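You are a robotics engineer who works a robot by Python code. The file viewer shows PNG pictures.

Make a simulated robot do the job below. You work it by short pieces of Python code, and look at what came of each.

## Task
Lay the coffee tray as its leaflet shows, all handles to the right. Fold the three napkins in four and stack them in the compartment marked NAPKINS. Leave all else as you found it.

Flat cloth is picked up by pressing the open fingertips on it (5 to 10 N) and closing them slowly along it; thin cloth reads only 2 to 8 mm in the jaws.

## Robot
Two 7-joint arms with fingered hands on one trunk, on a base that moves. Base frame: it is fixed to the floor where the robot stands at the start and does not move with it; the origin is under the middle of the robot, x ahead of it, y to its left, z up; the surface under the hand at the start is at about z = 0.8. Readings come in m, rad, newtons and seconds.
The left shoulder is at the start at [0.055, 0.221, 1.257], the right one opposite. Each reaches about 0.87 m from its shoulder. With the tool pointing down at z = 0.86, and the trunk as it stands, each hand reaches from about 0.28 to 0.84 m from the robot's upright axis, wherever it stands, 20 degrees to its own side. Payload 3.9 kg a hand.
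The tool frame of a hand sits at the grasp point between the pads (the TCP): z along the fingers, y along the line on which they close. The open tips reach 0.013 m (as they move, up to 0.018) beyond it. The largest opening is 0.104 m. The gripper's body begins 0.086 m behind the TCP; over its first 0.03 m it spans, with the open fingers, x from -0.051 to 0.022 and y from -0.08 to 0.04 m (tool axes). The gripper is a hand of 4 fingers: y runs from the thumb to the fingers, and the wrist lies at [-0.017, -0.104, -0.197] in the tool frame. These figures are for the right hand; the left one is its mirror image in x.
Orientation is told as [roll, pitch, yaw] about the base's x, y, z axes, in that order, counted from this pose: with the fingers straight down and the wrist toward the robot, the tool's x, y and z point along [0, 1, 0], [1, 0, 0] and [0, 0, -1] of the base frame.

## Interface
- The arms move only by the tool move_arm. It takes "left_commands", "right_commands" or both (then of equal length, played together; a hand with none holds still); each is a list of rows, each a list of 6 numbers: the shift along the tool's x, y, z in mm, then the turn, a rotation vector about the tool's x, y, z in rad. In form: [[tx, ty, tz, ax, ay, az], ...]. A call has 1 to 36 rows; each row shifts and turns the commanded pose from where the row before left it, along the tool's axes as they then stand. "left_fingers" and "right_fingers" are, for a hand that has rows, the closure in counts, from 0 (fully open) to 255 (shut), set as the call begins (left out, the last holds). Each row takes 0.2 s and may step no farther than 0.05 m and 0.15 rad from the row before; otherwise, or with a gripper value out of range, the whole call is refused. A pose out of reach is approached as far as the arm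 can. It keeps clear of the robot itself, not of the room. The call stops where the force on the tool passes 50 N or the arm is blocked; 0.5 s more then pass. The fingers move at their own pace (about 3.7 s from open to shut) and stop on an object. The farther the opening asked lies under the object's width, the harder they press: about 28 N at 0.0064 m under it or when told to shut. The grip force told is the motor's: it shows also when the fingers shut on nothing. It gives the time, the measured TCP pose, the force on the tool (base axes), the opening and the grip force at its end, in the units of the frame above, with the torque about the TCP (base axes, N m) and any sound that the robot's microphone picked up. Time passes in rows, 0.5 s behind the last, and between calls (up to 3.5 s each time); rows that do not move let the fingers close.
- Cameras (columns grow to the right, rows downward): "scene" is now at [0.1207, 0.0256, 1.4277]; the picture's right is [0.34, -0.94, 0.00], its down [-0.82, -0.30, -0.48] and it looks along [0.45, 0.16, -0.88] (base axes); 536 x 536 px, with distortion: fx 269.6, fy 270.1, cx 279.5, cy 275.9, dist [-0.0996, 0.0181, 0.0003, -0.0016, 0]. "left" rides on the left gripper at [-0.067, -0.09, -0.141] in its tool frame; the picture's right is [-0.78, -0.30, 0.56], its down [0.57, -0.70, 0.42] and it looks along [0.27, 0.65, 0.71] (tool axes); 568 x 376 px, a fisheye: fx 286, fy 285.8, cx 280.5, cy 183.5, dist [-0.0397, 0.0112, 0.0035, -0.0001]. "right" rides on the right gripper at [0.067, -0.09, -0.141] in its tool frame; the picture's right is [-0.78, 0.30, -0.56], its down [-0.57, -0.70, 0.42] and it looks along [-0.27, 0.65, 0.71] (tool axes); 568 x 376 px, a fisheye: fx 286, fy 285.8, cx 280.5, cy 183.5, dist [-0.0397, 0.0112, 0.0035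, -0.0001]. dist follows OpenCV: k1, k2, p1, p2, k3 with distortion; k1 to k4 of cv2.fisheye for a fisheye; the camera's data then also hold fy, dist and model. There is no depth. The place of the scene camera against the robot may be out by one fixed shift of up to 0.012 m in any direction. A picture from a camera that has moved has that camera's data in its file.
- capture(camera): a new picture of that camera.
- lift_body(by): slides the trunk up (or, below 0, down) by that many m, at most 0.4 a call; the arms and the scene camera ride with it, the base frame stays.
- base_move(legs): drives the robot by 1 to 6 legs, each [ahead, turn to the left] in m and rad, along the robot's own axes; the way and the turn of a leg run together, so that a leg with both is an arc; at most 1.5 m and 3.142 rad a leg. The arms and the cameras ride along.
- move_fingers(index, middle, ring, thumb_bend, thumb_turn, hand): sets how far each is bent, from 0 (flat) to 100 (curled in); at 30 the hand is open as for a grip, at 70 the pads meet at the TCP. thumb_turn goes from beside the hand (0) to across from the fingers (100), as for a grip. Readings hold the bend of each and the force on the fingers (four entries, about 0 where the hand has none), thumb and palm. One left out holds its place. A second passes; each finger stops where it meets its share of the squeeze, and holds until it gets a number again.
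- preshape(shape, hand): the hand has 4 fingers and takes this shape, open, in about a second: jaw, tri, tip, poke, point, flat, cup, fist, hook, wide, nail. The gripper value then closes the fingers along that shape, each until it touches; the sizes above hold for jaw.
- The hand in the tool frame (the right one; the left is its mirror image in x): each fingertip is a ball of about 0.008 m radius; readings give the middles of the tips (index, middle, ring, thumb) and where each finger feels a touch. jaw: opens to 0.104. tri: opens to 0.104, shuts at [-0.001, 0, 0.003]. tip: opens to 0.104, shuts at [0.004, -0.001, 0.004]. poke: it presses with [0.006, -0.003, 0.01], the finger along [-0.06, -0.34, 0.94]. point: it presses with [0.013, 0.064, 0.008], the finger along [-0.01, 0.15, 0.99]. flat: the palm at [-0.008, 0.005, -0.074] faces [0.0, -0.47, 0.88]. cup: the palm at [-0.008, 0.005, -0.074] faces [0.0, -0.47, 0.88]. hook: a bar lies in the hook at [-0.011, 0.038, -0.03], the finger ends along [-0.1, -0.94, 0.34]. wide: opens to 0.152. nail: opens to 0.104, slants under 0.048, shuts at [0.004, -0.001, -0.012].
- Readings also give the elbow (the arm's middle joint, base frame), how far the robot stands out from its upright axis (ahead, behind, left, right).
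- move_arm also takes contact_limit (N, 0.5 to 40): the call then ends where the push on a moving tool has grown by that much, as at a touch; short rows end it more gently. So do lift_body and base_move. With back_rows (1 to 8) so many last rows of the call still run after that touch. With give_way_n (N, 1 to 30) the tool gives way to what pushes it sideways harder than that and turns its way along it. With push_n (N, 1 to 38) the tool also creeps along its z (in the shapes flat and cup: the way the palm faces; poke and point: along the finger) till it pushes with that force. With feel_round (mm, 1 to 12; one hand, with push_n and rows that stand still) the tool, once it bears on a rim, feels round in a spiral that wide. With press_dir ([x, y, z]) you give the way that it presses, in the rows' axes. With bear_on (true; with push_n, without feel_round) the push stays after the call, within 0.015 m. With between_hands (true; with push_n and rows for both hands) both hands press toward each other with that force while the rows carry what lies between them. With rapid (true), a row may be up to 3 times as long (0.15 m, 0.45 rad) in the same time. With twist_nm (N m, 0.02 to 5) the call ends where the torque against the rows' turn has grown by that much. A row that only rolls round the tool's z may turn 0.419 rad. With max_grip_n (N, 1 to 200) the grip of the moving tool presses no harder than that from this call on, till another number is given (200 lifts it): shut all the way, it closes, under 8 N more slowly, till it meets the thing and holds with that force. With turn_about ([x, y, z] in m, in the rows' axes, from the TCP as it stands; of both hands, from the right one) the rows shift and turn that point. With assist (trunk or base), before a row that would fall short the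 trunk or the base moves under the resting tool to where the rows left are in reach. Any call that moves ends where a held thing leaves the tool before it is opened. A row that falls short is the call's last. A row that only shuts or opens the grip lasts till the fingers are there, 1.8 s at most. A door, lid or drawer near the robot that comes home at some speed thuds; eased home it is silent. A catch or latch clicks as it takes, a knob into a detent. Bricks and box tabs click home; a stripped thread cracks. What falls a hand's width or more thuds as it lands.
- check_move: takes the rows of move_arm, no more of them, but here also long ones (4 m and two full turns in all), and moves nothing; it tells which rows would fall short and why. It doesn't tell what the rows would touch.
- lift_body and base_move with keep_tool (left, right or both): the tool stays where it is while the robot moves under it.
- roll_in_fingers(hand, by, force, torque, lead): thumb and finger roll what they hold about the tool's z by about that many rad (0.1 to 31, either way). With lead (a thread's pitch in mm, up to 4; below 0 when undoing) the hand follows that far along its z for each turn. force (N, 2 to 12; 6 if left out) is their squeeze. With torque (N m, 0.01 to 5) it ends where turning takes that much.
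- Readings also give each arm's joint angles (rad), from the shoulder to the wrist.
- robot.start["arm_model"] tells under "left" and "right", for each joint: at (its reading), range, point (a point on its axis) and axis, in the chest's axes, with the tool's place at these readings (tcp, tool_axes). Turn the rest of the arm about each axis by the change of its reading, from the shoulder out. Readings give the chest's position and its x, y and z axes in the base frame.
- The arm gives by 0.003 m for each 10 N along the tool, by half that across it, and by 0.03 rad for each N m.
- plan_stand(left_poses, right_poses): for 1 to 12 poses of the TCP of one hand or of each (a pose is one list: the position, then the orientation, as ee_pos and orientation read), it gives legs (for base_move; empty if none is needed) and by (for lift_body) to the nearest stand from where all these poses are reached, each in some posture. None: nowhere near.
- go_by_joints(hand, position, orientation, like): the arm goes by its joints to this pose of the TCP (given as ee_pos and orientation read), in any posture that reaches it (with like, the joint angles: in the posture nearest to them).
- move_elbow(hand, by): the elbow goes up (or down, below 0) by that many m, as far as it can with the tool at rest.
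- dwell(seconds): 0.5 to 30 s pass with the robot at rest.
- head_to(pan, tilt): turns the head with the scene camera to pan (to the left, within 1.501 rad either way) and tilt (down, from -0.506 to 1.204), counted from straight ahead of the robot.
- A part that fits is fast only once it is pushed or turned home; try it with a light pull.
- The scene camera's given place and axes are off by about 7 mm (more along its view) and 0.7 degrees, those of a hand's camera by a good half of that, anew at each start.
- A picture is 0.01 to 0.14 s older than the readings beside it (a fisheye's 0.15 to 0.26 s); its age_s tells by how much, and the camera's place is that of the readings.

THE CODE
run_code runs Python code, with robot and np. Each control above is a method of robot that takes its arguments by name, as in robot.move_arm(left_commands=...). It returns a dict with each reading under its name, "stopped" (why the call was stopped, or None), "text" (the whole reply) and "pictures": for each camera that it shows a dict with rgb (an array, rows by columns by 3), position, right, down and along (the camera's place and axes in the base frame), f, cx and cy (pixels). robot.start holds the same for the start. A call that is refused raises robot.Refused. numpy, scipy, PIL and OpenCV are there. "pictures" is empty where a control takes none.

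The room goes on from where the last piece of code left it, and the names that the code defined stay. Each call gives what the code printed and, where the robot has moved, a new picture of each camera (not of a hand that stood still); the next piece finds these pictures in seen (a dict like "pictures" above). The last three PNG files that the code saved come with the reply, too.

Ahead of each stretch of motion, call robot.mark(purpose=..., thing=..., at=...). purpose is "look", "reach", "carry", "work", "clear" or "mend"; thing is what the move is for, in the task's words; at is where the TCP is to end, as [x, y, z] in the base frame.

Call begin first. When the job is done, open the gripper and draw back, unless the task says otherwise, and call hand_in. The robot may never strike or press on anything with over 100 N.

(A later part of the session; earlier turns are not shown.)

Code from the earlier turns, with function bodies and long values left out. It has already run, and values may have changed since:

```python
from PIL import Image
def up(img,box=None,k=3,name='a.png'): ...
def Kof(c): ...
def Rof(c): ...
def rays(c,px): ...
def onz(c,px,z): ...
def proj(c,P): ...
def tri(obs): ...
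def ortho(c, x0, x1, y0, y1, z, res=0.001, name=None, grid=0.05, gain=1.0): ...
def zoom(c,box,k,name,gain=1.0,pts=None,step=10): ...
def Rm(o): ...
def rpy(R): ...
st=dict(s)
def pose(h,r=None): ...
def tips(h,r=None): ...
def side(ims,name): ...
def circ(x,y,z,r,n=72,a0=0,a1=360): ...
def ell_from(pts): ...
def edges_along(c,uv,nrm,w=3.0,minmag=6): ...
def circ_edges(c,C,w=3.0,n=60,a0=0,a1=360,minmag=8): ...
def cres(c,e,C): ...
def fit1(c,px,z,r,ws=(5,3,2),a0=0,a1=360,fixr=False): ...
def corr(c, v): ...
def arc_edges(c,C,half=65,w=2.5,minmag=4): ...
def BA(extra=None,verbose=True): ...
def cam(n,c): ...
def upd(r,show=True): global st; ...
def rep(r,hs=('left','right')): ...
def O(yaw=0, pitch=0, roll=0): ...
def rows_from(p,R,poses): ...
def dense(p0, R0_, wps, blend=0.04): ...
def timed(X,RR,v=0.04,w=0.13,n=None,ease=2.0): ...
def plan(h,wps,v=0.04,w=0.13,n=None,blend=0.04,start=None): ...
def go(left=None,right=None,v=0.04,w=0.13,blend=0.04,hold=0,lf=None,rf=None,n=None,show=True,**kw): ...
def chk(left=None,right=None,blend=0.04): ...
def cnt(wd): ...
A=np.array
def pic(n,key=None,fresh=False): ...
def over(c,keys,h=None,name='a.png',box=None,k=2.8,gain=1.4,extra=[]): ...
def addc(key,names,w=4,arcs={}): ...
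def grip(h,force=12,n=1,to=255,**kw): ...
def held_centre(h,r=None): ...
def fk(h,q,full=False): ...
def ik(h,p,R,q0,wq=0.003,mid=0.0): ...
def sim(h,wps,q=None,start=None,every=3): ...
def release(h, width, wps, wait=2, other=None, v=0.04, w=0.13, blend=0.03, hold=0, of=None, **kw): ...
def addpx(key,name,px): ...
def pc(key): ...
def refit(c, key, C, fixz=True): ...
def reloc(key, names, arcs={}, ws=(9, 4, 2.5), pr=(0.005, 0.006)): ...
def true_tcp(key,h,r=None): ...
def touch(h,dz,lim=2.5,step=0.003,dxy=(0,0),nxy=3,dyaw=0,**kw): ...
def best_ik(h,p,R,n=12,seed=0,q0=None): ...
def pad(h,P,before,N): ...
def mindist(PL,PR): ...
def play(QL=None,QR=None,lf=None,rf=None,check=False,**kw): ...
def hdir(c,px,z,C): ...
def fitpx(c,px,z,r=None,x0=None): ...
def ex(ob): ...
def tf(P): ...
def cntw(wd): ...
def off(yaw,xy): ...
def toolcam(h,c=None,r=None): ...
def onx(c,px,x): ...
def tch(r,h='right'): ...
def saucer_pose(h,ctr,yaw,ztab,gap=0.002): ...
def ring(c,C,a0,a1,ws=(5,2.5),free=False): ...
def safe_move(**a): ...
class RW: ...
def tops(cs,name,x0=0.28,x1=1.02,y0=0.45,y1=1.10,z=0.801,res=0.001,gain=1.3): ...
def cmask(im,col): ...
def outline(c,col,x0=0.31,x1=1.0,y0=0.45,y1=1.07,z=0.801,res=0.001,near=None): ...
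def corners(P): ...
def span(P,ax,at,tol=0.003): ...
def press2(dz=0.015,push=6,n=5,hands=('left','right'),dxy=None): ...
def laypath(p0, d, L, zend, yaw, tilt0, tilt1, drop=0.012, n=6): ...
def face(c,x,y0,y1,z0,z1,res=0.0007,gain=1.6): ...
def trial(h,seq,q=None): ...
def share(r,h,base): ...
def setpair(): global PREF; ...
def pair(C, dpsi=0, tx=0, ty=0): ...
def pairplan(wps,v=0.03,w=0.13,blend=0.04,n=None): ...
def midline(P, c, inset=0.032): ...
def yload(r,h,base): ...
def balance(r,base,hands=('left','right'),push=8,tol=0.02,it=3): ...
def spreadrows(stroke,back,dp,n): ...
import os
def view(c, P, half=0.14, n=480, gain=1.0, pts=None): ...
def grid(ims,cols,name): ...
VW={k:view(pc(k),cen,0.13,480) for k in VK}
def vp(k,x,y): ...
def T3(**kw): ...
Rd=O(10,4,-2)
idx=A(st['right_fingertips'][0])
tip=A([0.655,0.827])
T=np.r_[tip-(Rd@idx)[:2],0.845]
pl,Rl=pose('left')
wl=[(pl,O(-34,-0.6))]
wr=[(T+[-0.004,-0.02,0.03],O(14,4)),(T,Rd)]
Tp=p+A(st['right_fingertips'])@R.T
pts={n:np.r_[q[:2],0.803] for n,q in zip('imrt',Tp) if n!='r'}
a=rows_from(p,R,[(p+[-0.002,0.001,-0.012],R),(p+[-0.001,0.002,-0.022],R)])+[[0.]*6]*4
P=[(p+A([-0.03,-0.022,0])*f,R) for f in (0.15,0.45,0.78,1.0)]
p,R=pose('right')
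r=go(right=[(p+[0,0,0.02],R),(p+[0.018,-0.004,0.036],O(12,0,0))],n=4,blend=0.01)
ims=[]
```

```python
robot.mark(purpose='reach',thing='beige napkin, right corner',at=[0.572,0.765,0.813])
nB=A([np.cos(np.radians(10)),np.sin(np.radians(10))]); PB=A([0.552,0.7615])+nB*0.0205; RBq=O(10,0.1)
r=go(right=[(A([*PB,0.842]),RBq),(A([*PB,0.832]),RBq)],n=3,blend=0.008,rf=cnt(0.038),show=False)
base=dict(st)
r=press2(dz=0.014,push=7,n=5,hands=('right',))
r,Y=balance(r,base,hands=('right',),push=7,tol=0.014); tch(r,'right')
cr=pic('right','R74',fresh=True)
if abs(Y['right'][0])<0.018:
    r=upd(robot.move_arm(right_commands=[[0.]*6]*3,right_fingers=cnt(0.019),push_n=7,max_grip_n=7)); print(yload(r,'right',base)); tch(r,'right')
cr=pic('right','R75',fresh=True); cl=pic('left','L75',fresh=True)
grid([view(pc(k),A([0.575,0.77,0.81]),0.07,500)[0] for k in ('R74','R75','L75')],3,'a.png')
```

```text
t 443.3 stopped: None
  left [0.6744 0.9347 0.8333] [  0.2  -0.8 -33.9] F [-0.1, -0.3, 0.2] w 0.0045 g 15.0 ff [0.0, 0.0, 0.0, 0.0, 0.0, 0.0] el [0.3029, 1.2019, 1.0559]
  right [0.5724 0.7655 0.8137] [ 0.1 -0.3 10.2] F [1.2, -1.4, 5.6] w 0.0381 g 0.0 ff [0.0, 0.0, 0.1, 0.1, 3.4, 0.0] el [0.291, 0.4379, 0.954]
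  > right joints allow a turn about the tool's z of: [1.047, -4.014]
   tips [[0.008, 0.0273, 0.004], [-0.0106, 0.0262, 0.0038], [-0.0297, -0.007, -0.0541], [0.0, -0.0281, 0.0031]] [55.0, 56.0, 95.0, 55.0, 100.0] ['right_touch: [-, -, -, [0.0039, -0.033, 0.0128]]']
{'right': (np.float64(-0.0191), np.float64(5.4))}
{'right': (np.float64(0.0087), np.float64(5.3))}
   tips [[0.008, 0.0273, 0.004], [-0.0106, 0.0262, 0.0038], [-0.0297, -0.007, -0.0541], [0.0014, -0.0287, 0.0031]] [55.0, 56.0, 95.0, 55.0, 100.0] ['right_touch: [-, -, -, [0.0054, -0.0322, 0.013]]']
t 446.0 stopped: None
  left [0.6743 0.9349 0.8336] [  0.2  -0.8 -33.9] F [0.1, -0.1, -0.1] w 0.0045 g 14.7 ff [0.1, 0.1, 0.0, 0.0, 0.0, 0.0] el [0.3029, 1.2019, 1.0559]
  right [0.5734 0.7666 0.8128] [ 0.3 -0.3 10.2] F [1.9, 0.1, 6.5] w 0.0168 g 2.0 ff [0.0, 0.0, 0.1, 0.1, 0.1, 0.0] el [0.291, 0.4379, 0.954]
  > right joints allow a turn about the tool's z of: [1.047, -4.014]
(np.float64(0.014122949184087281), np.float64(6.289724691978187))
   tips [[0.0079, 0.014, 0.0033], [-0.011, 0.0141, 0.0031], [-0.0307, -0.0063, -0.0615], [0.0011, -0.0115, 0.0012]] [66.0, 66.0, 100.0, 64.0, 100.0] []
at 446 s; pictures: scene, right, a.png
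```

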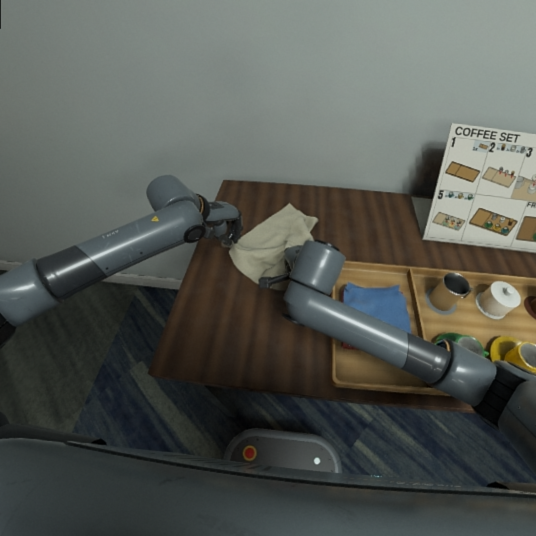

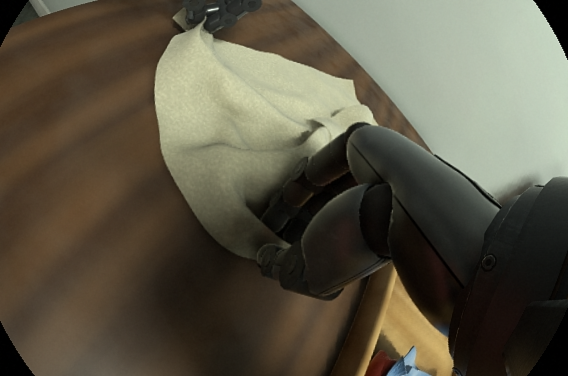

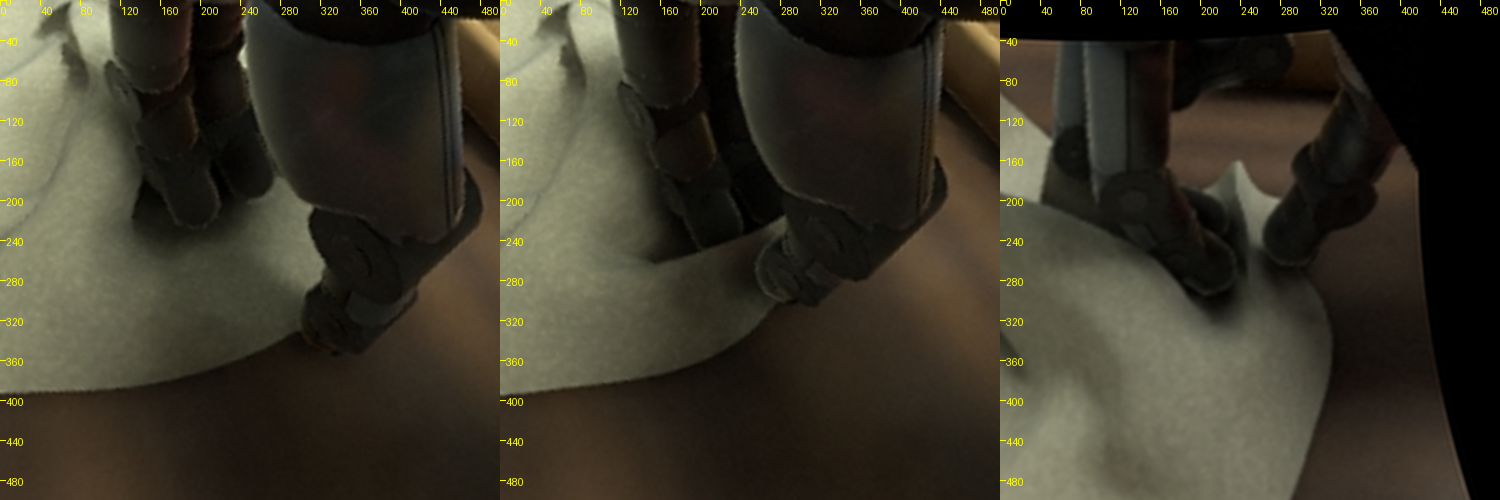

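```python
r=upd(robot.move_arm(right_commands=[[0.]*6]*3,right_fingers=255,push_n=6,max_grip_n=15)); tch(r,'right')
def hp(x,z,pitch,yc=0.865,sep=0.228,yaw=-1.5):
    u=A([-np.sin(np.radians(yaw)),np.cos(np.radians(yaw)),0]); C=A([x,yc,z]); R=O(yaw,pitch)
    return (C+u*sep/2,R),(C-u*sep/2,R)
for x,z,pt in ((0.62,1.045,-20),(0.62,1.045,-30),(0.58,1.045,-22),(0.55,1.045,-20)):
    L_,R_=hp(x,z,pt); L1,R1_=hp(0.63,0.90,-5)
    print(x,z,pt)
    trial('left',[('mid',[L1]),('up',[L_])]); trial('right',[('mid',[R1_]),('up',[R_])])
```

```text
t 447.3 stopped: None
  left [0.6744 0.9349 0.8335] [  0.2  -0.8 -33.9] F [-0.1, -0.2, -0.1] w 0.0045 g 14.7 ff [0.1, 0.0, 0.1, 0.1, 0.0, 0.1] el [0.3029, 1.2019, 1.0559]
  right [0.5726 0.7662 0.8124] [ 0.3 -0.2 10.2] F [1.8, 0.0, 5.6] w 0.0087 g 14.5 ff [0.0, 0.0, 0.0, 0.0, 0.1, 0.0] el [0.291, 0.438, 0.953]
  > right joints allow a turn about the tool's z of: [1.047, -4.014]
   tips [[0.008, 0.0106, 0.0031], [-0.0115, 0.0072, 0.0011], [-0.0298, -0.0056, -0.0645], [0.0, -0.0039, -0.0004]] [70.0, 71.0, 100.0, 68.0, 100.0] []
0.62 1.045 -20
left mid [ 0.35  1.12 -0.64  2.18  0.47 -1.17  1.04] err 0.0 minj6 0.87 el [0.25 1.23 1.06]
left up [ 0.3   1.22 -0.35  2.42  0.46 -1.25  1.07] err 0.0001 minj6 1.18 el [0.24 1.25 1.08]
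right mid [ 0.7   0.49 -0.98  1.93  0.18 -1.56  1.21] err 0.0 minj6 1.39 el [0.34 0.45 0.99]
right up [ 0.91  0.6  -0.97  2.18  0.17 -1.73  1.3 ] err 0.0 minj6 1.57 el [0.38 0.43 1.05]
0.62 1.045 -30
left mid [ 0.35  1.12 -0.64  2.18  0.47 -1.17  1.04] err 0.0 minj6 0.87 el [0.25 1.23 1.06]
left up [ 0.15  1.15 -0.34  2.44  0.16 -1.13  1.12] err 0.0001 minj6 1.13 el [0.21 1.24 1.06]
right mid [ 0.7   0.49 -0.98  1.93  0.18 -1.56  1.21] err 0.0 minj6 1.39 el [0.34 0.45 0.99]
right up [ 0.72  0.49 -0.95  2.17 -0.2  -1.65  1.17] err 0.0 minj6 1.56 el [0.35 0.45 0.99]
0.58 1.045 -22
left mid [ 0.35  1.12 -0.64  2.18  0.47 -1.17  1.04] err 0.0 minj6 0.87 el [0.25 1.23 1.06]
left up [ 0.13  0.45 -0.17  2.51  0.11 -1.56  0.48] err 0.0005 minj6 1.18 el [0.22 1.1  0.92]
right mid [ 0.7   0.49 -0.98  1.93  0.18 -1.56  1.21] err 0.0 minj6 1.39 el [0.34 0.45 0.99]
right up [ 0.76  0.49 -0.94  2.27 -0.04 -1.82  1.19] err 0.0001 minj6 1.57 el [0.35 0.45 1.  ]
0.55 1.045 -20
left mid [ 0.35  1.12 -0.64  2.18  0.47 -1.17  1.04] err 0.0 minj6 0.87 el [0.25 1.23 1.06]
left up [ 0.22 -0.4  -0.05  2.51 -0.37 -1.68 -0.26] err 0.0012 minj6 1.18 el [0.22 0.87 0.92]
right mid [ 0.7   0.49 -0.98  1.93  0.18 -1.56  1.21] err 0.0 minj6 1.39 el [0.34 0.45 0.99]
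right up [ 0.7   0.43 -0.94  2.33 -0.08 -1.92  1.14] err 0.0001 minj6 1.57 el [0.34 0.46 0.99]
at 447 s; pictures: scene, right
```

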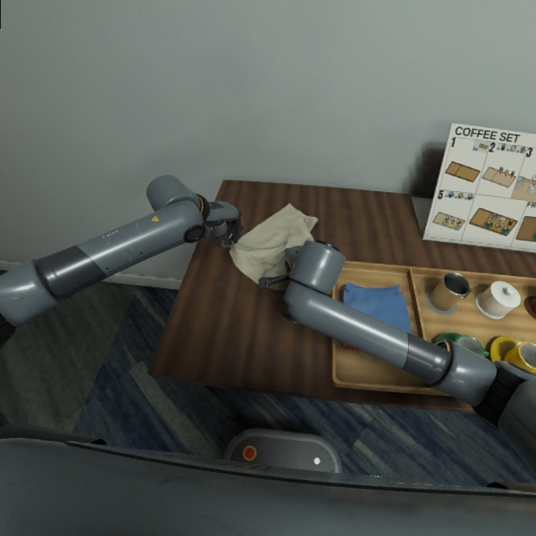

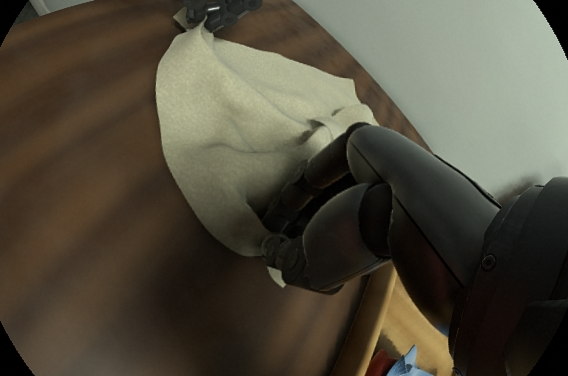

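```python
robot.mark(purpose='work',thing='beige napkin',at=[0.655,0.865,1.125])
L1,R1_=hp(0.64,0.92,-5,sep=0.222); L2,R2_=hp(0.655,1.05,-20)
pl,Rl=pose('left'); pr,Rr=pose('right')
wl=[(pl+[0,0.005,0.025],O(-30,-0.7)),L1,L2]; wr=[(pr+[0.005,0,0.035],Rr),R1_,R2_]
rr=chk(left=wl,right=wr,blend=0.03)
N=max(len(plan('left',wl,0.024,blend=0.03)),len(plan('right',wr,0.024,blend=0.03)))
QL=plan('left',wl,0.024,n=N,blend=0.03); QR=plan('right',wr,0.024,n=N,blend=0.03)
print([round(np.linalg.norm(a[0]-b[0]),3) for a,b in zip(QL,QR)])
if max(np.linalg.norm(a[0]-b[0]) for a,b in zip(QL,QR))<0.231 and 'every row' in rr['text']:
    r=play(QL,QR)
    r=upd(robot.lift_body(by=0.075))
    for h in ('left','right'): tch(r,h)
    cl=pic('left','L76',fresh=True); cr=pic('right','R76',fresh=True); sc=pic('scene','S53',fresh=True)
    side([face(k,0.655,0.66,1.08,0.76,1.16,0.0009,gain=1.2) for k in (sc,cl,cr)],'a.png')
```

```text
10 every row is in reach
left fingertips at the last pose, as now bent (base frame): [[0.667, 0.972, 1.05], [0.666, 0.99, 1.051], [0.633, 1.01, 1.109], [0.652, 0.979, 1.047]]
right fingertips at the last pose, as now bent (base frame): [[0.663, 0.759, 1.046], [0.66, 0.74, 1.046], [0.625, 0.723, 1.104], [0.649, 0.752, 1.044]]
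[np.float64(0.199), np.float64(0.2), np.float64(0.201), np.float64(0.204), np.float64(0.21), np.float64(0.218), np.float64(0.222), np.float64(0.224), np.float64(0.225), np.float64(0.226), np.float64(0.227), np.float64(0.228), np.float64(0.228)]
t 450.4 stopped: None
  left [0.6585 0.9792 1.0499] [  0.  -19.5  -1.3] F [-0.6, -0.4, -0.5] w 0.0043 g 15.4 ff [0.1, 0.0, 0.0, 0.0, 0.0, 0.0] el [0.2639, 1.2431, 1.1]
  right [0.6528 0.7518 1.0464] [ -0.4 -19.7  -1.6] F [0.5, -0.1, -0.2] w 0.0063 g 14.3 ff [0.0, 0.0, 0.0, 0.0, 0.1, 0.0] el [0.3721, 0.4661, 1.0171]
  > left joints allow a turn about the tool's z of: [4.014, -1.745]
  > right joints allow a turn about the tool's z of: [0.524, -4.363]
t 451.9 stopped: None
  left [0.6596 0.9794 1.1239] [  0.  -19.5  -1.2] F [-0.4, -0.3, -0.2] w 0.0043 g 15.1 ff [0.0, 0.0, 0.0, 0.1, 0.0, 0.0] el [0.2639, 1.2421, 1.174]
  right [0.6528 0.7518 1.1201] [ -0.4 -19.7  -1.6] F [0.5, -0.2, -0.2] w 0.0063 g 15.4 ff [0.0, 0.1, 0.0, 0.1, 0.1, 0.0] el [0.3709, 0.4659, 1.0921]
   tips [[-0.007, 0.0084, 0.0031], [0.0107, 0.0059, 0.0027], [0.0296, -0.005, -0.064], [-0.0005, -0.0068, 0.0011]] [70.0, 71.0, 100.0, 68.0, 100.0] []
   tips [[0.008, 0.0106, 0.0031], [-0.0115, 0.0072, 0.0011], [-0.0298, -0.0056, -0.0645], [0.0008, -0.0041, 0.0005]] [70.0, 71.0, 100.0, 68.0, 100.0] []
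at 453 s; pictures: scene, right, left, a.png
```

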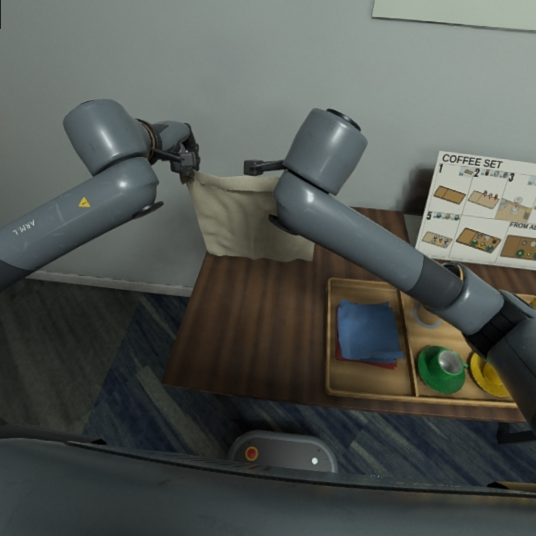

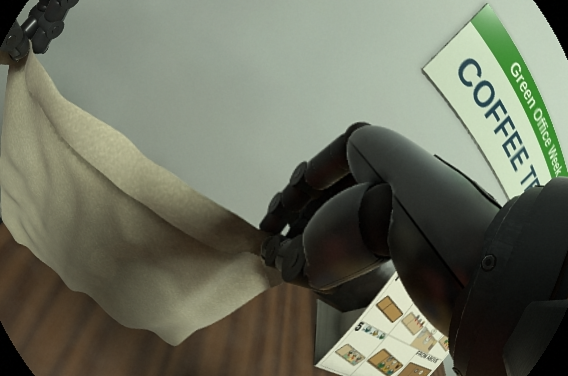

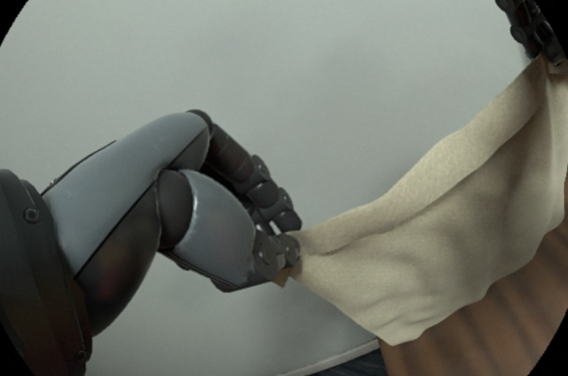

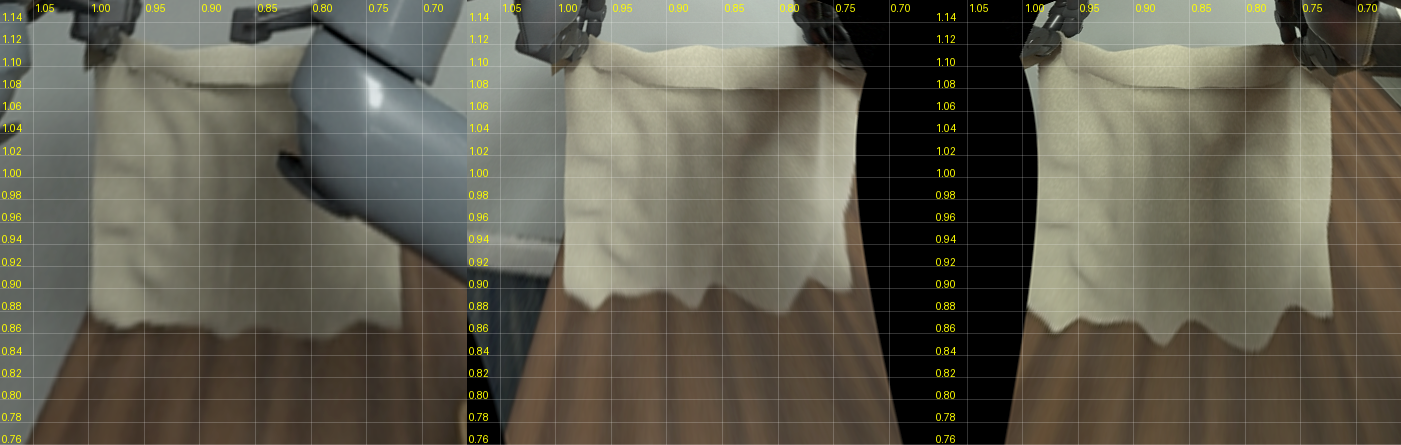

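```python
side([zoom(sc,(180,150,340,280),4,None,gain=1.3),zoom(cl,(270,220,440,360),3.7,None,gain=1.3,step=20)],'b.png')
side([zoom(cr,(0,200,300,360),3,None,gain=1.5,step=20),zoom(cl,(460,130,568,290),3,None,gain=1.5,step=20)],'c.png')
print('BL',tri([(sc,(206,252)),(cl,(376,335))]))
print('BL2',tri([(sc,(216,256)),(cl,(392,346))]))
print('BR',tri([(sc,(311,261)),(cr,(194,331))]),tri([(sc,(311,261)),(cl,(566,218))]))
```

```text
BL (array([0.7185, 1.0334, 0.8045]), [0.33251005926862504, 0.6297220550071555])
BL2 (array([0.6796, 0.9991, 0.8332]), [3.432015815258537, 6.933636965246845])
BR (array([0.6895, 0.7073, 0.847 ]), [6.657816839912534, 12.24655845093028]) (array([0.6509, 0.7215, 0.8769]), [0.9813175177368756, 2.037005587631433])
at 453 s; pictures: b.png, c.png
```

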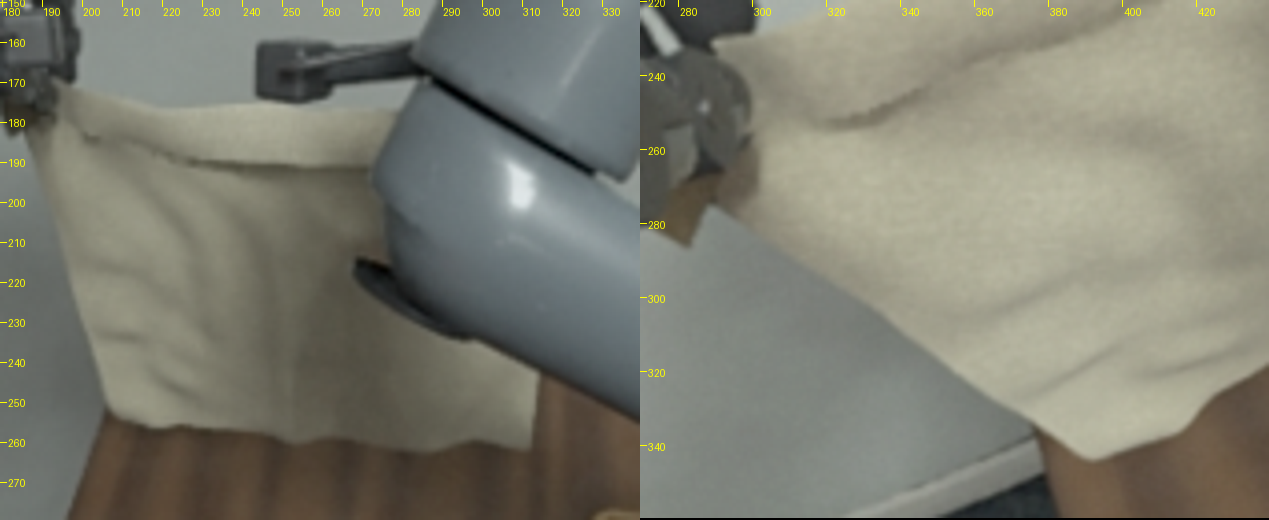

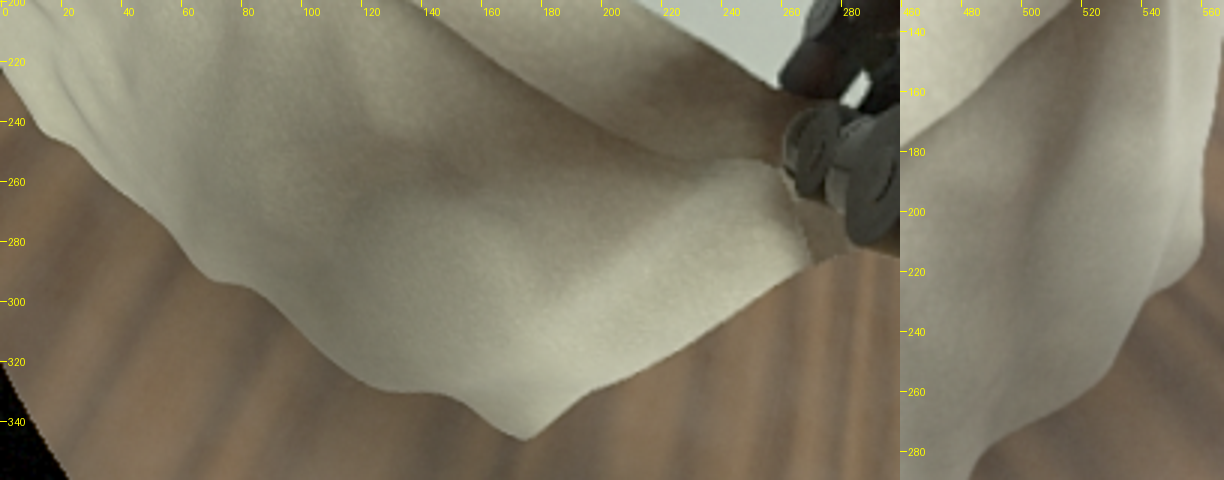

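```python
print('BR',tri([(sc,(311,261)),(cr,(175,346))]),tri([(sc,(311,261)),(cr,(175,346)),(cl,(560,214))]))
print('wave',tri([(sc,(287,262)),(cr,(127,330)),(cl,(528,255))]))
print('wave2',tri([(sc,(252,260)),(cr,(70,292)),(cl,(480,298))]))
print('BL',tri([(sc,(207,252.5)),(cl,(392,345))]),tri([(sc,(216,256)),(cl,(416,336)),(cr,(15,245))]))
```

```text
BR (array([0.6588, 0.7202, 0.8658]), [0.8378008064708912, 1.6261690350808138]) (array([0.6618, 0.7189, 0.8663]), [1.8744187194673316, 1.430570740378335, 4.592155487480417])
wave (array([0.6584, 0.785 , 0.8528]), [0.358513811475526, 4.035381206514699, 3.1891276617441924])
wave2 (array([0.6543, 0.8748, 0.8606]), [1.7605906098282247, 3.3804509654218573, 2.304832915851724])
BL (array([0.6641, 1.0016, 0.8694]), [0.7632052895648533, 1.5992278668857016]) (array([0.6562, 0.9705, 0.8661]), [2.5491512669158136, 4.060235562924699, 3.7510202893486047])
at 453 s; pictures: none, as the robot has not moved
```

```python
robot.mark(purpose='work',thing='beige napkin',at=[0.503,0.867,0.927])
C=setpair(); print(C)
W=[(A([0.655,0.867,1.088]),0,0),(A([0.636,0.867,1.06]),0,1),(A([0.598,0.867,1.026]),0,4),(A([0.548,0.867,0.976]),0,11),(A([0.503,0.867,0.928]),0,21)]
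QL,QR=pairplan(W,v=0.02,blend=0.02)
print(len(QL),np.degrees(rpy(QL[-1][1])),np.degrees(rpy(QR[-1][1])),QL[-1][0],QR[-1][0])
rr=play(QL,QR,check=True)
if 'every row' in rr['text']:
    r=play(QL,QR)
    cr=pic('right','R77',fresh=True); cl=pic('left','L77',fresh=True); sc=pic('scene','S54',fresh=True)
    tops([sc,cl,cr],'a.png',x0=0.45,x1=0.75,y0=0.67,y1=1.06,res=0.00075,gain=1.1,z=0.802)
```

```text
[0.6562 0.8656 1.122 ]
15 [ 0.2456  1.4578 -0.8881] [-0.2992  1.2871 -1.2665] [0.5064 0.9808 0.9299] [0.4996 0.7532 0.9261]
every row is in reach
left fingertips at the last pose, as now bent (base frame): [[0.514, 0.973, 0.927], [0.513, 0.992, 0.928], [0.504, 1.011, 0.995], [0.5, 0.981, 0.93]]
right fingertips at the last pose, as now bent (base frame): [[0.509, 0.76, 0.924], [0.506, 0.741, 0.925], [0.495, 0.723, 0.991], [0.495, 0.753, 0.927]]
t 456.3 stopped: None
  left [0.5061 0.9805 0.9303] [ 0.   1.3 -1.3] F [-0.3, -0.3, -0.1] w 0.0043 g 14.9 ff [0.0, 0.1, 0.0, 0.0, 0.1, 0.0] el [0.1721, 1.2571, 1.149]
  right [0.4993 0.7524 0.9267] [-0.5  1.3 -1.2] F [1.1, -0.6, 0.3] w 0.0063 g 15.2 ff [0.0, 0.1, 0.0, 0.2, 0.1, 0.0] el [0.2681, 0.437, 1.015]
  > left joints allow a turn about the tool's z of: [4.363, -0.873]
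  > right joints allow a turn about the tool's z of: [0.698, -4.712]
at 457 s; pictures: scene, right, left, a.png
```

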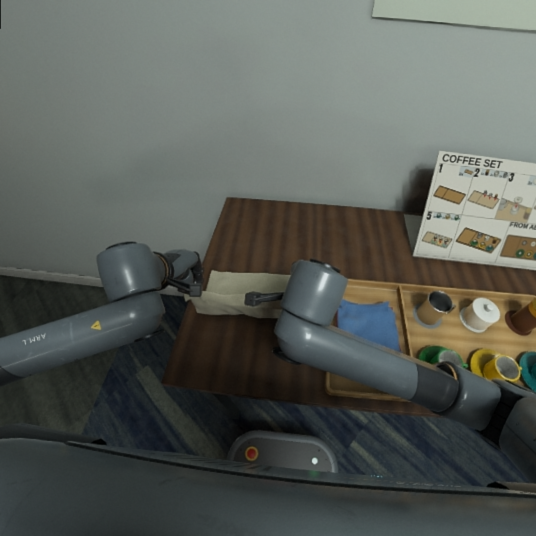

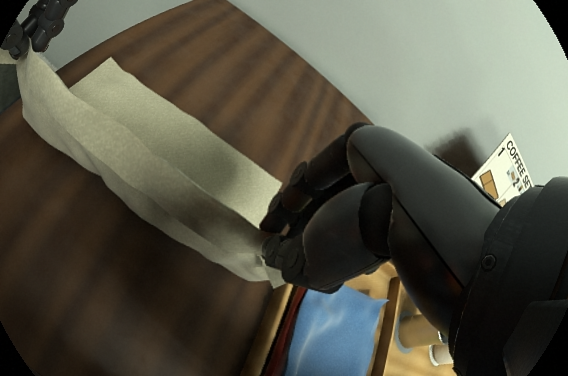

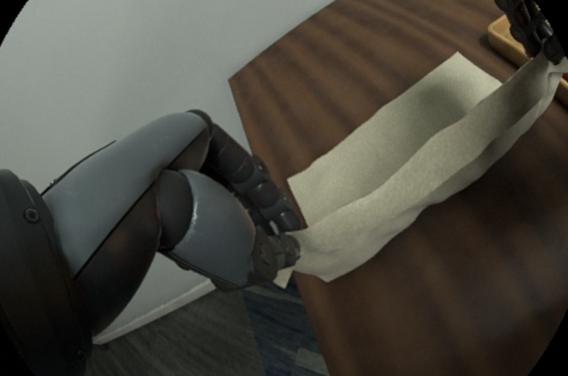

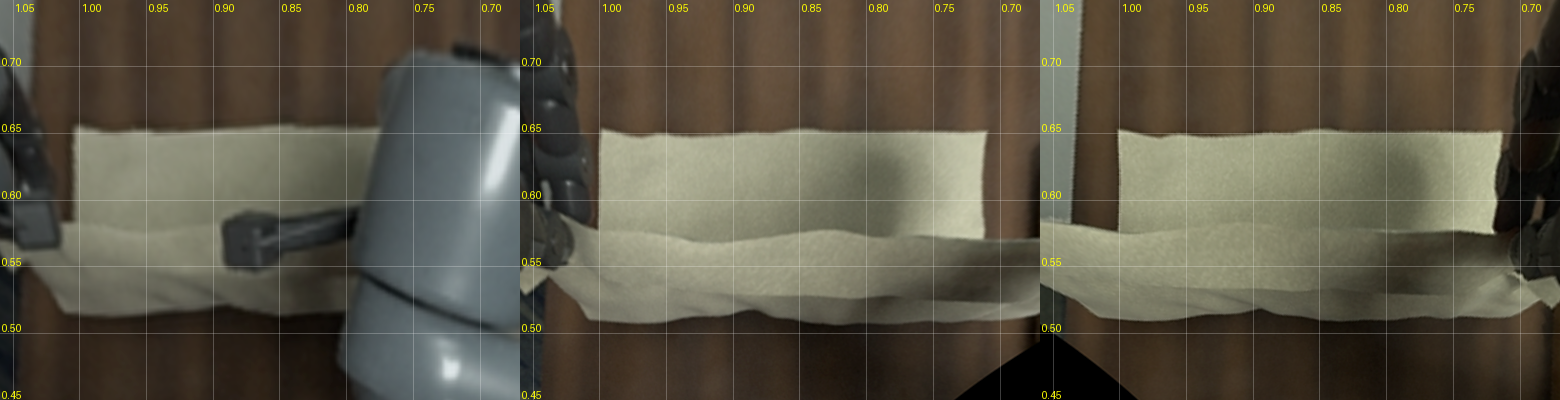

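```python
C=setpair(); print(C)
W=[(A([0.537,0.8635,0.905]),0.6,9),(A([0.572,0.861,0.875]),1.0,17),(A([0.602,0.859,0.845]),1.3,23),(A([0.624,0.8585,0.824]),1.3,27)]
QL,QR=pairplan(W,v=0.015,blend=0.02)
n=len(QL); QL=[(p+[0,0.0015*min(1,(i+1)/3),-0.0015*min(1,(i+1)/3)],R) for i,(p,R) in enumerate(QL)]; QR=[(p+[0,-0.0015*min(1,(i+1)/3),0.0015*min(1,(i+1)/3)],R) for i,(p,R) in enumerate(QR)]
r=play(QL,QR)
cr=pic('right','R78',fresh=True); cl=pic('left','L78',fresh=True); sc=pic('scene','S55',fresh=True)
tops([sc,cl,cr],'a.png',x0=0.45,x1=0.75,y0=0.67,y1=1.06,res=0.00075,gain=1.0,z=0.803)
```

```text
[0.5027 0.8664 0.9285]
t 459.7 stopped: None
  left [0.625  0.9745 0.8247] [ 0.2 28.3  0.4] F [-0.5, -0.3, -0.1] w 0.0043 g 15.2 ff [0.1, 0.1, 0.0, 0.0, 0.1, 0.0] el [0.3211, 1.159, 1.092]
  right [0.6229 0.7433 0.8243] [ 0.1 28.2  0.9] F [0.4, -0.9, 0.5] w 0.0061 g 15.3 ff [0.1, 0.0, 0.0, 0.0, 0.1, 0.0] el [0.347, 0.512, 1.051]
  > left joints allow a turn about the tool's z of: [1.571, -0.873]
  > right joints allow a turn about the tool's z of: [0.873, -1.396]
at 460 s; pictures: scene, right, left, a.png
```

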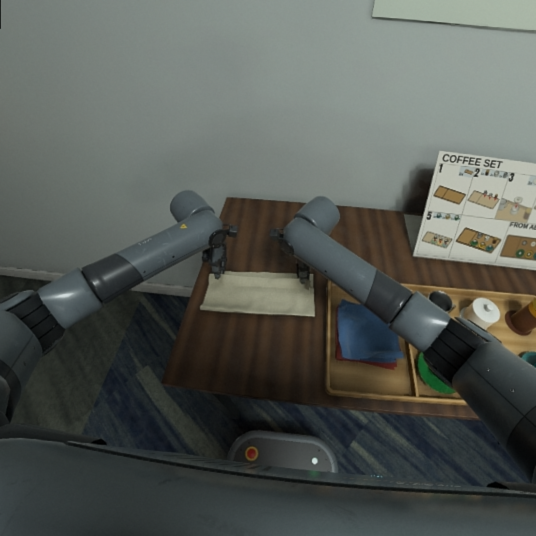

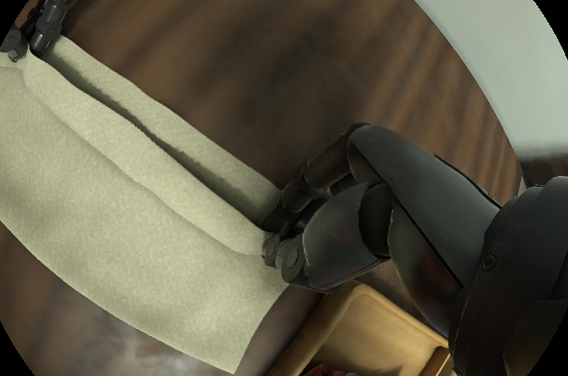

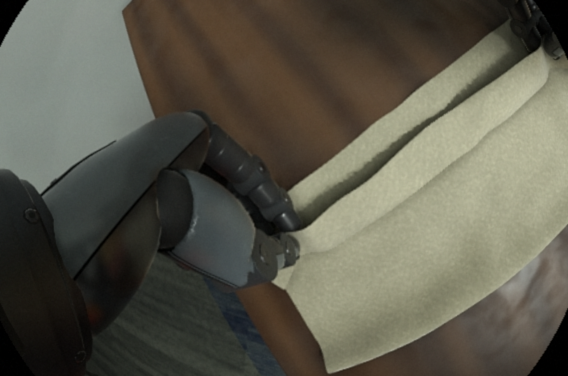

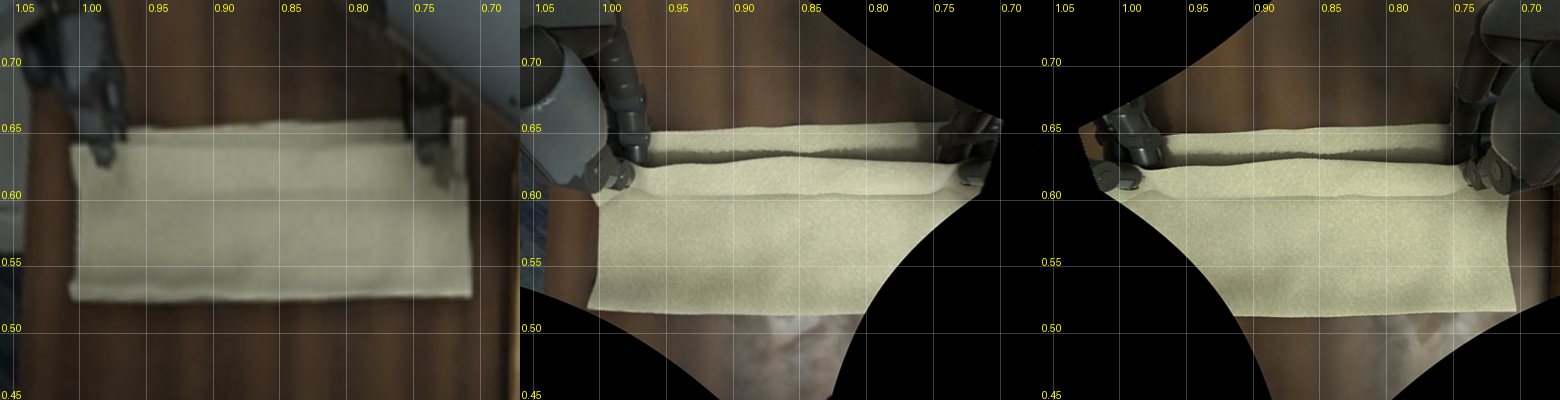

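```python
C=setpair()
Q0=[pair(C+[0.0015*i,0,0.0007*i]) for i in (1,2,3)]
W=[(C+[0.013,0,0.003],0,-5),(C+[0.032,0,0.003],0,-14),(C+[0.052,0,0.008],0,-20),(C+[0.058,0,0.05],0,-23)]
QL,QR=pairplan(W,v=0.012,blend=0.01)
QL=[q[0] for q in Q0]+QL[1:]; QR=[q[1] for q in Q0]+QR[1:]
r=play(QL,QR,lf=cnt(0.03),rf=cnt(0.03))
cr=pic('right','R79',fresh=True); cl=pic('left','L79',fresh=True); sc=pic('scene','S56',fresh=True)
tops([sc,cl,cr],'a.png',x0=0.45,x1=0.75,y0=0.67,y1=1.06,res=0.00075,gain=1.0,z=0.803)
```

```text
t 462.3 stopped: None
  left [0.6836 0.9746 0.8743] [0.2 5.5 0.2] F [-0.1, -0.2, 0.0] w 0.0286 g 0.1 ff [0.1, 0.0, 0.0, 0.0, 0.0, 0.0] el [0.3029, 1.1781, 1.0959]
  right [0.6812 0.7431 0.8744] [-0.5  5.3  0.6] F [0.2, -0.5, 0.2] w 0.03 g 0.0 ff [0.0, 0.0, 0.1, 0.0, 0.0, 0.0] el [0.3429, 0.488, 1.0519]
  > left joints allow a turn about the tool's z of: [2.094, -0.873]
  > right joints allow a turn about the tool's z of: [1.047, -1.92]
at 462 s; pictures: scene, right, left, a.png
```

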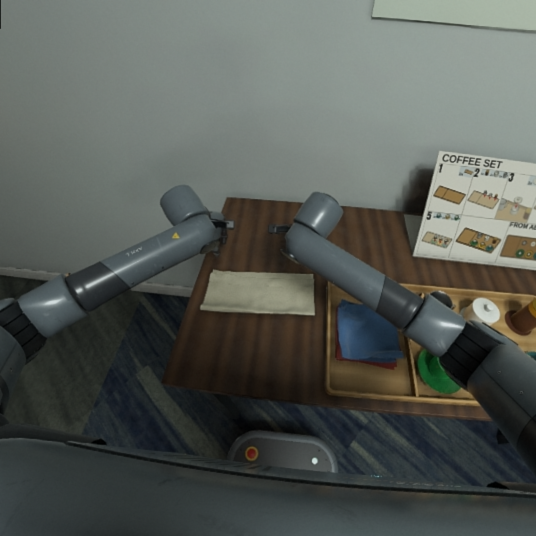

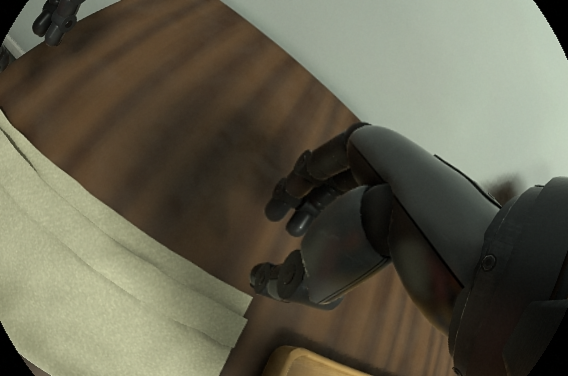

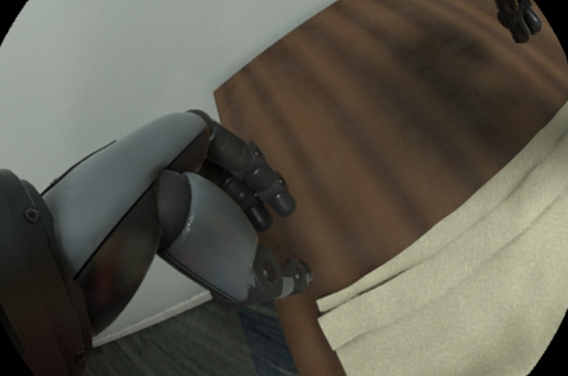

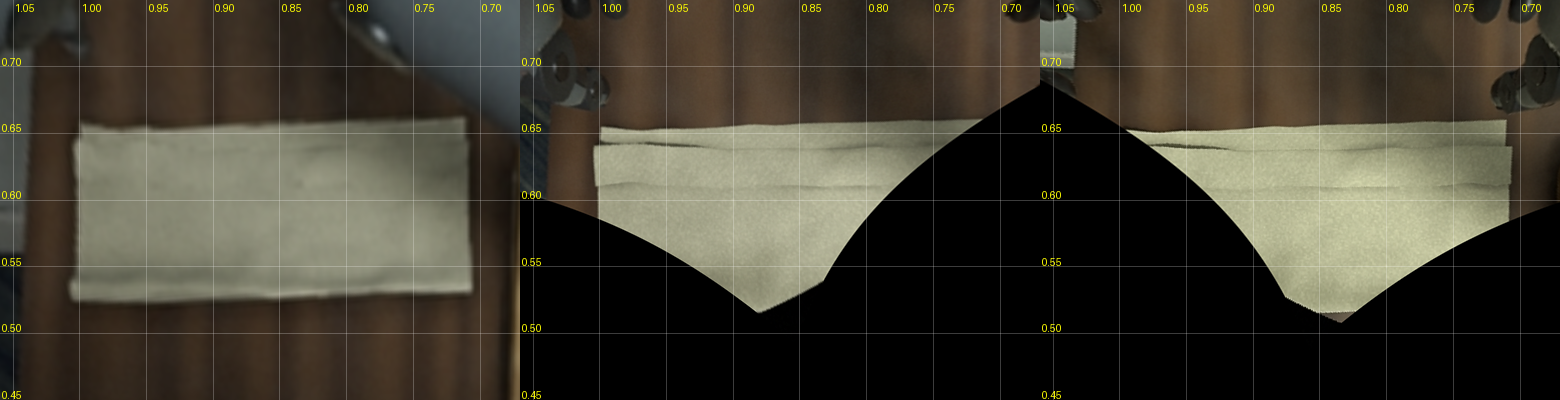

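```python
robot.mark(purpose='mend',thing='beige napkin, hem',at=[0.595,0.857,0.815])
RL=O(1.3,-2.3); RR_=O(1.3,-1.9)
wl=[(A([0.585,0.95,0.862]),RL),(A([0.568,0.946,0.848]),RL),(A([0.568,0.946,0.834]),RL)]
wr=[(A([0.59,0.764,0.862]),RR_),(A([0.571,0.767,0.848]),RR_),(A([0.571,0.767,0.833]),RR_)]
rr=chk(left=wl,right=wr,blend=0.02)
r=go(left=wl,right=wr,lf=cnt(0.045),rf=cnt(0.045),blend=0.02,v=0.03)
base=dict(st)
r=press2(dz=0.014,push=4.5,n=5)
for h in ('left','right'): print(yload(r,h,base))
cr=pic('right','R80',fresh=True); cl=pic('left','L80',fresh=True)
side([zoom(cl,(200,130,400,330),3.5,None,gain=1.2),zoom(cr,(150,130,350,330),3.5,None,gain=1.3)],'c.png')
```

```text
6 every row is in reach
left fingertips at the last pose, as now bent (base frame): [[0.591, 0.937, 0.831], [0.591, 0.957, 0.831], [0.558, 0.976, 0.887], [0.544, 0.945, 0.829]]
right fingertips at the last pose, as now bent (base frame): [[0.594, 0.776, 0.829], [0.595, 0.756, 0.829], [0.563, 0.737, 0.886], [0.547, 0.766, 0.828]]
t 464.2 stopped: None
  left [0.5671 0.9452 0.8336] [-0.4 -2.4  1.4] F [-0.3, -0.1, -0.1] w 0.0429 g 0.0 ff [0.0, 0.1, 0.0, 0.1, 0.1, 0.0] el [0.2079, 1.2029, 1.068]
  right [0.571  0.7668 0.8325] [-0.1 -2.   1.2] F [0.3, -0.5, 0.1] w 0.0437 g 0.1 ff [0.0, 0.1, 0.1, 0.1, 0.1, 0.1] el [0.2719, 0.457, 1.0099]
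  > left joints allow a turn about the tool's z of: [1.047, -0.524]
  > right joints allow a turn about the tool's z of: [0.524, -4.189]
t 465.7 stopped: None
  left [0.5682 0.9452 0.8148] [-0.5 -2.3  1.3] F [0.5, -0.2, 3.6] w 0.0439 g 0.0 ff [0.0, 0.1, 0.1, 0.0, 0.1, 0.1] el [0.2069, 1.1969, 1.061]
  right [0.5709 0.767  0.8149] [ 0.  -1.8  1.3] F [-0.2, -0.9, 4.5] w 0.0447 g 0.0 ff [0.0, 0.0, 0.1, 0.0, 0.1, 0.0] el [0.269, 0.4589, 1.007]
  > left joints allow a turn about the tool's z of: [1.047, -0.524]
  > right joints allow a turn about the tool's z of: [0.524, -4.189]
   tips [[-0.0085, 0.0303, 0.0036], [0.0109, 0.0304, 0.0038], [0.0301, -0.007, -0.0542], [-0.0002, -0.03, 0.0029]] [53.0, 53.0, 95.0, 52.0, 100.0] []
   tips [[0.0094, 0.0298, 0.005], [-0.0113, 0.0302, 0.0034], [-0.0297, -0.0071, -0.054], [0.0006, -0.0305, 0.0024]] [53.0, 53.0, 95.0, 53.0, 100.0] []
(np.float64(-0.04135361568980119), np.float64(3.663938045855604))
(np.float64(-0.021794624290034186), np.float64(4.413664517112242))
at 466 s; pictures: scene, right, left, c.png
```

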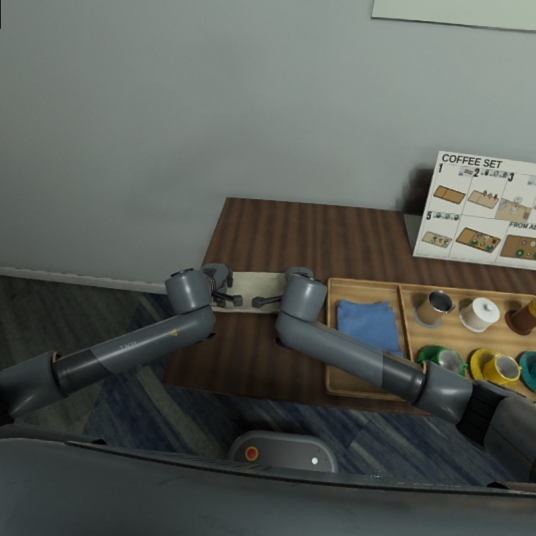

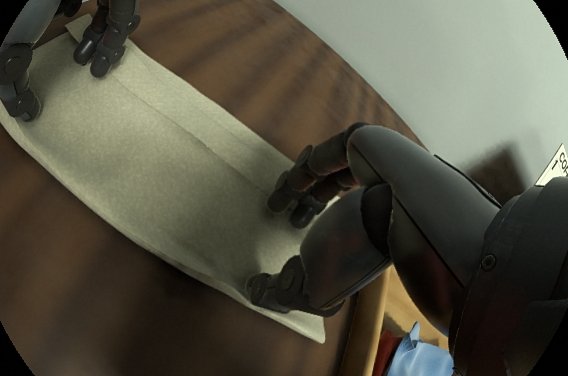

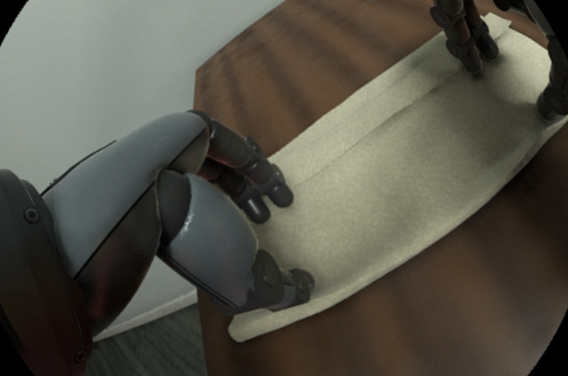

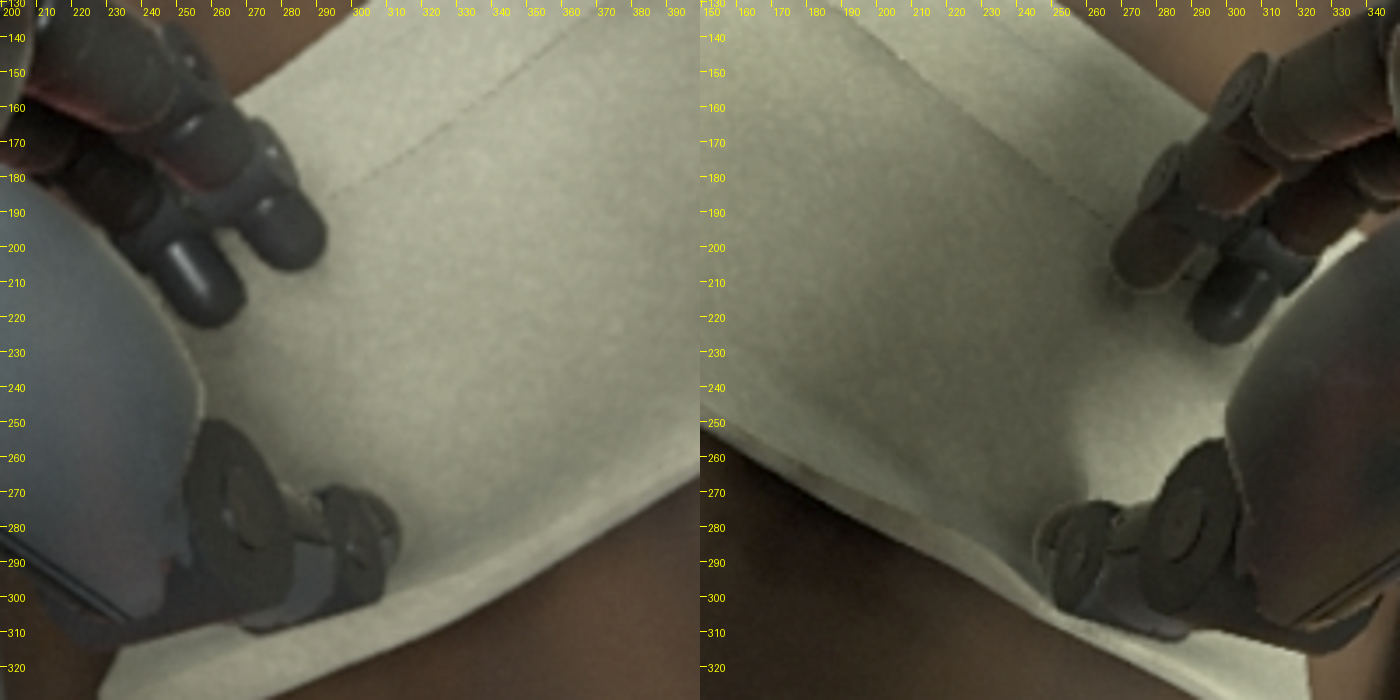

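```python
aL=[[0,2.6,0,float(np.radians(0.5)),0,0]]+[[0,2.6,0,0,0,0]]*4; aR=[[0,2.6,0,float(np.radians(-0.04)),0,0]]*5
r=upd(robot.move_arm(left_commands=aL,right_commands=aR,left_fingers=cnt(0.071),right_fingers=cnt(0.071),push_n=4.5))
for h in ('left','right'): print(yload(r,h,base))
cr=pic('right','R81',fresh=True); cl=pic('left','L81',fresh=True); sc=pic('scene','S57',fresh=True)
tops([sc,cl,cr],'a.png',x0=0.45,x1=0.75,y0=0.67,y1=1.06,res=0.00075,gain=1.0,z=0.803)
side([zoom(cl,(220,100,420,300),3.5,None,gain=1.2),zoom(cr,(130,100,330,300),3.5,None,gain=1.3)],'c.png')
```

```text
t 467.2 stopped: None
  left [0.5804 0.946  0.8145] [-0.1 -1.9  1.3] F [-1.9, -0.1, 5.7] w 0.0442 g 0.0 ff [0.0, 0.1, 0.0, 0.0, 0.0, 0.1] el [0.2162, 1.193, 1.0602]
  right [0.5841 0.7679 0.8148] [-0.1 -1.7  1.2] F [1.5, 0.0, 5.3] w 0.0638 g 0.0 ff [0.0, 0.1, 0.0, 0.0, 0.0, 0.1] el [0.276, 0.4641, 1.0092]
  > left joints allow a turn about the tool's z of: [1.047, -0.524]
  > right joints allow a turn about the tool's z of: [0.524, -4.014]
(np.float64(-0.03137669881482236), np.float64(5.851084948500628))
(np.float64(-0.04405997454489018), np.float64(5.1618306930138305))
at 468 s; pictures: scene, right, left, a.png, c.png
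```

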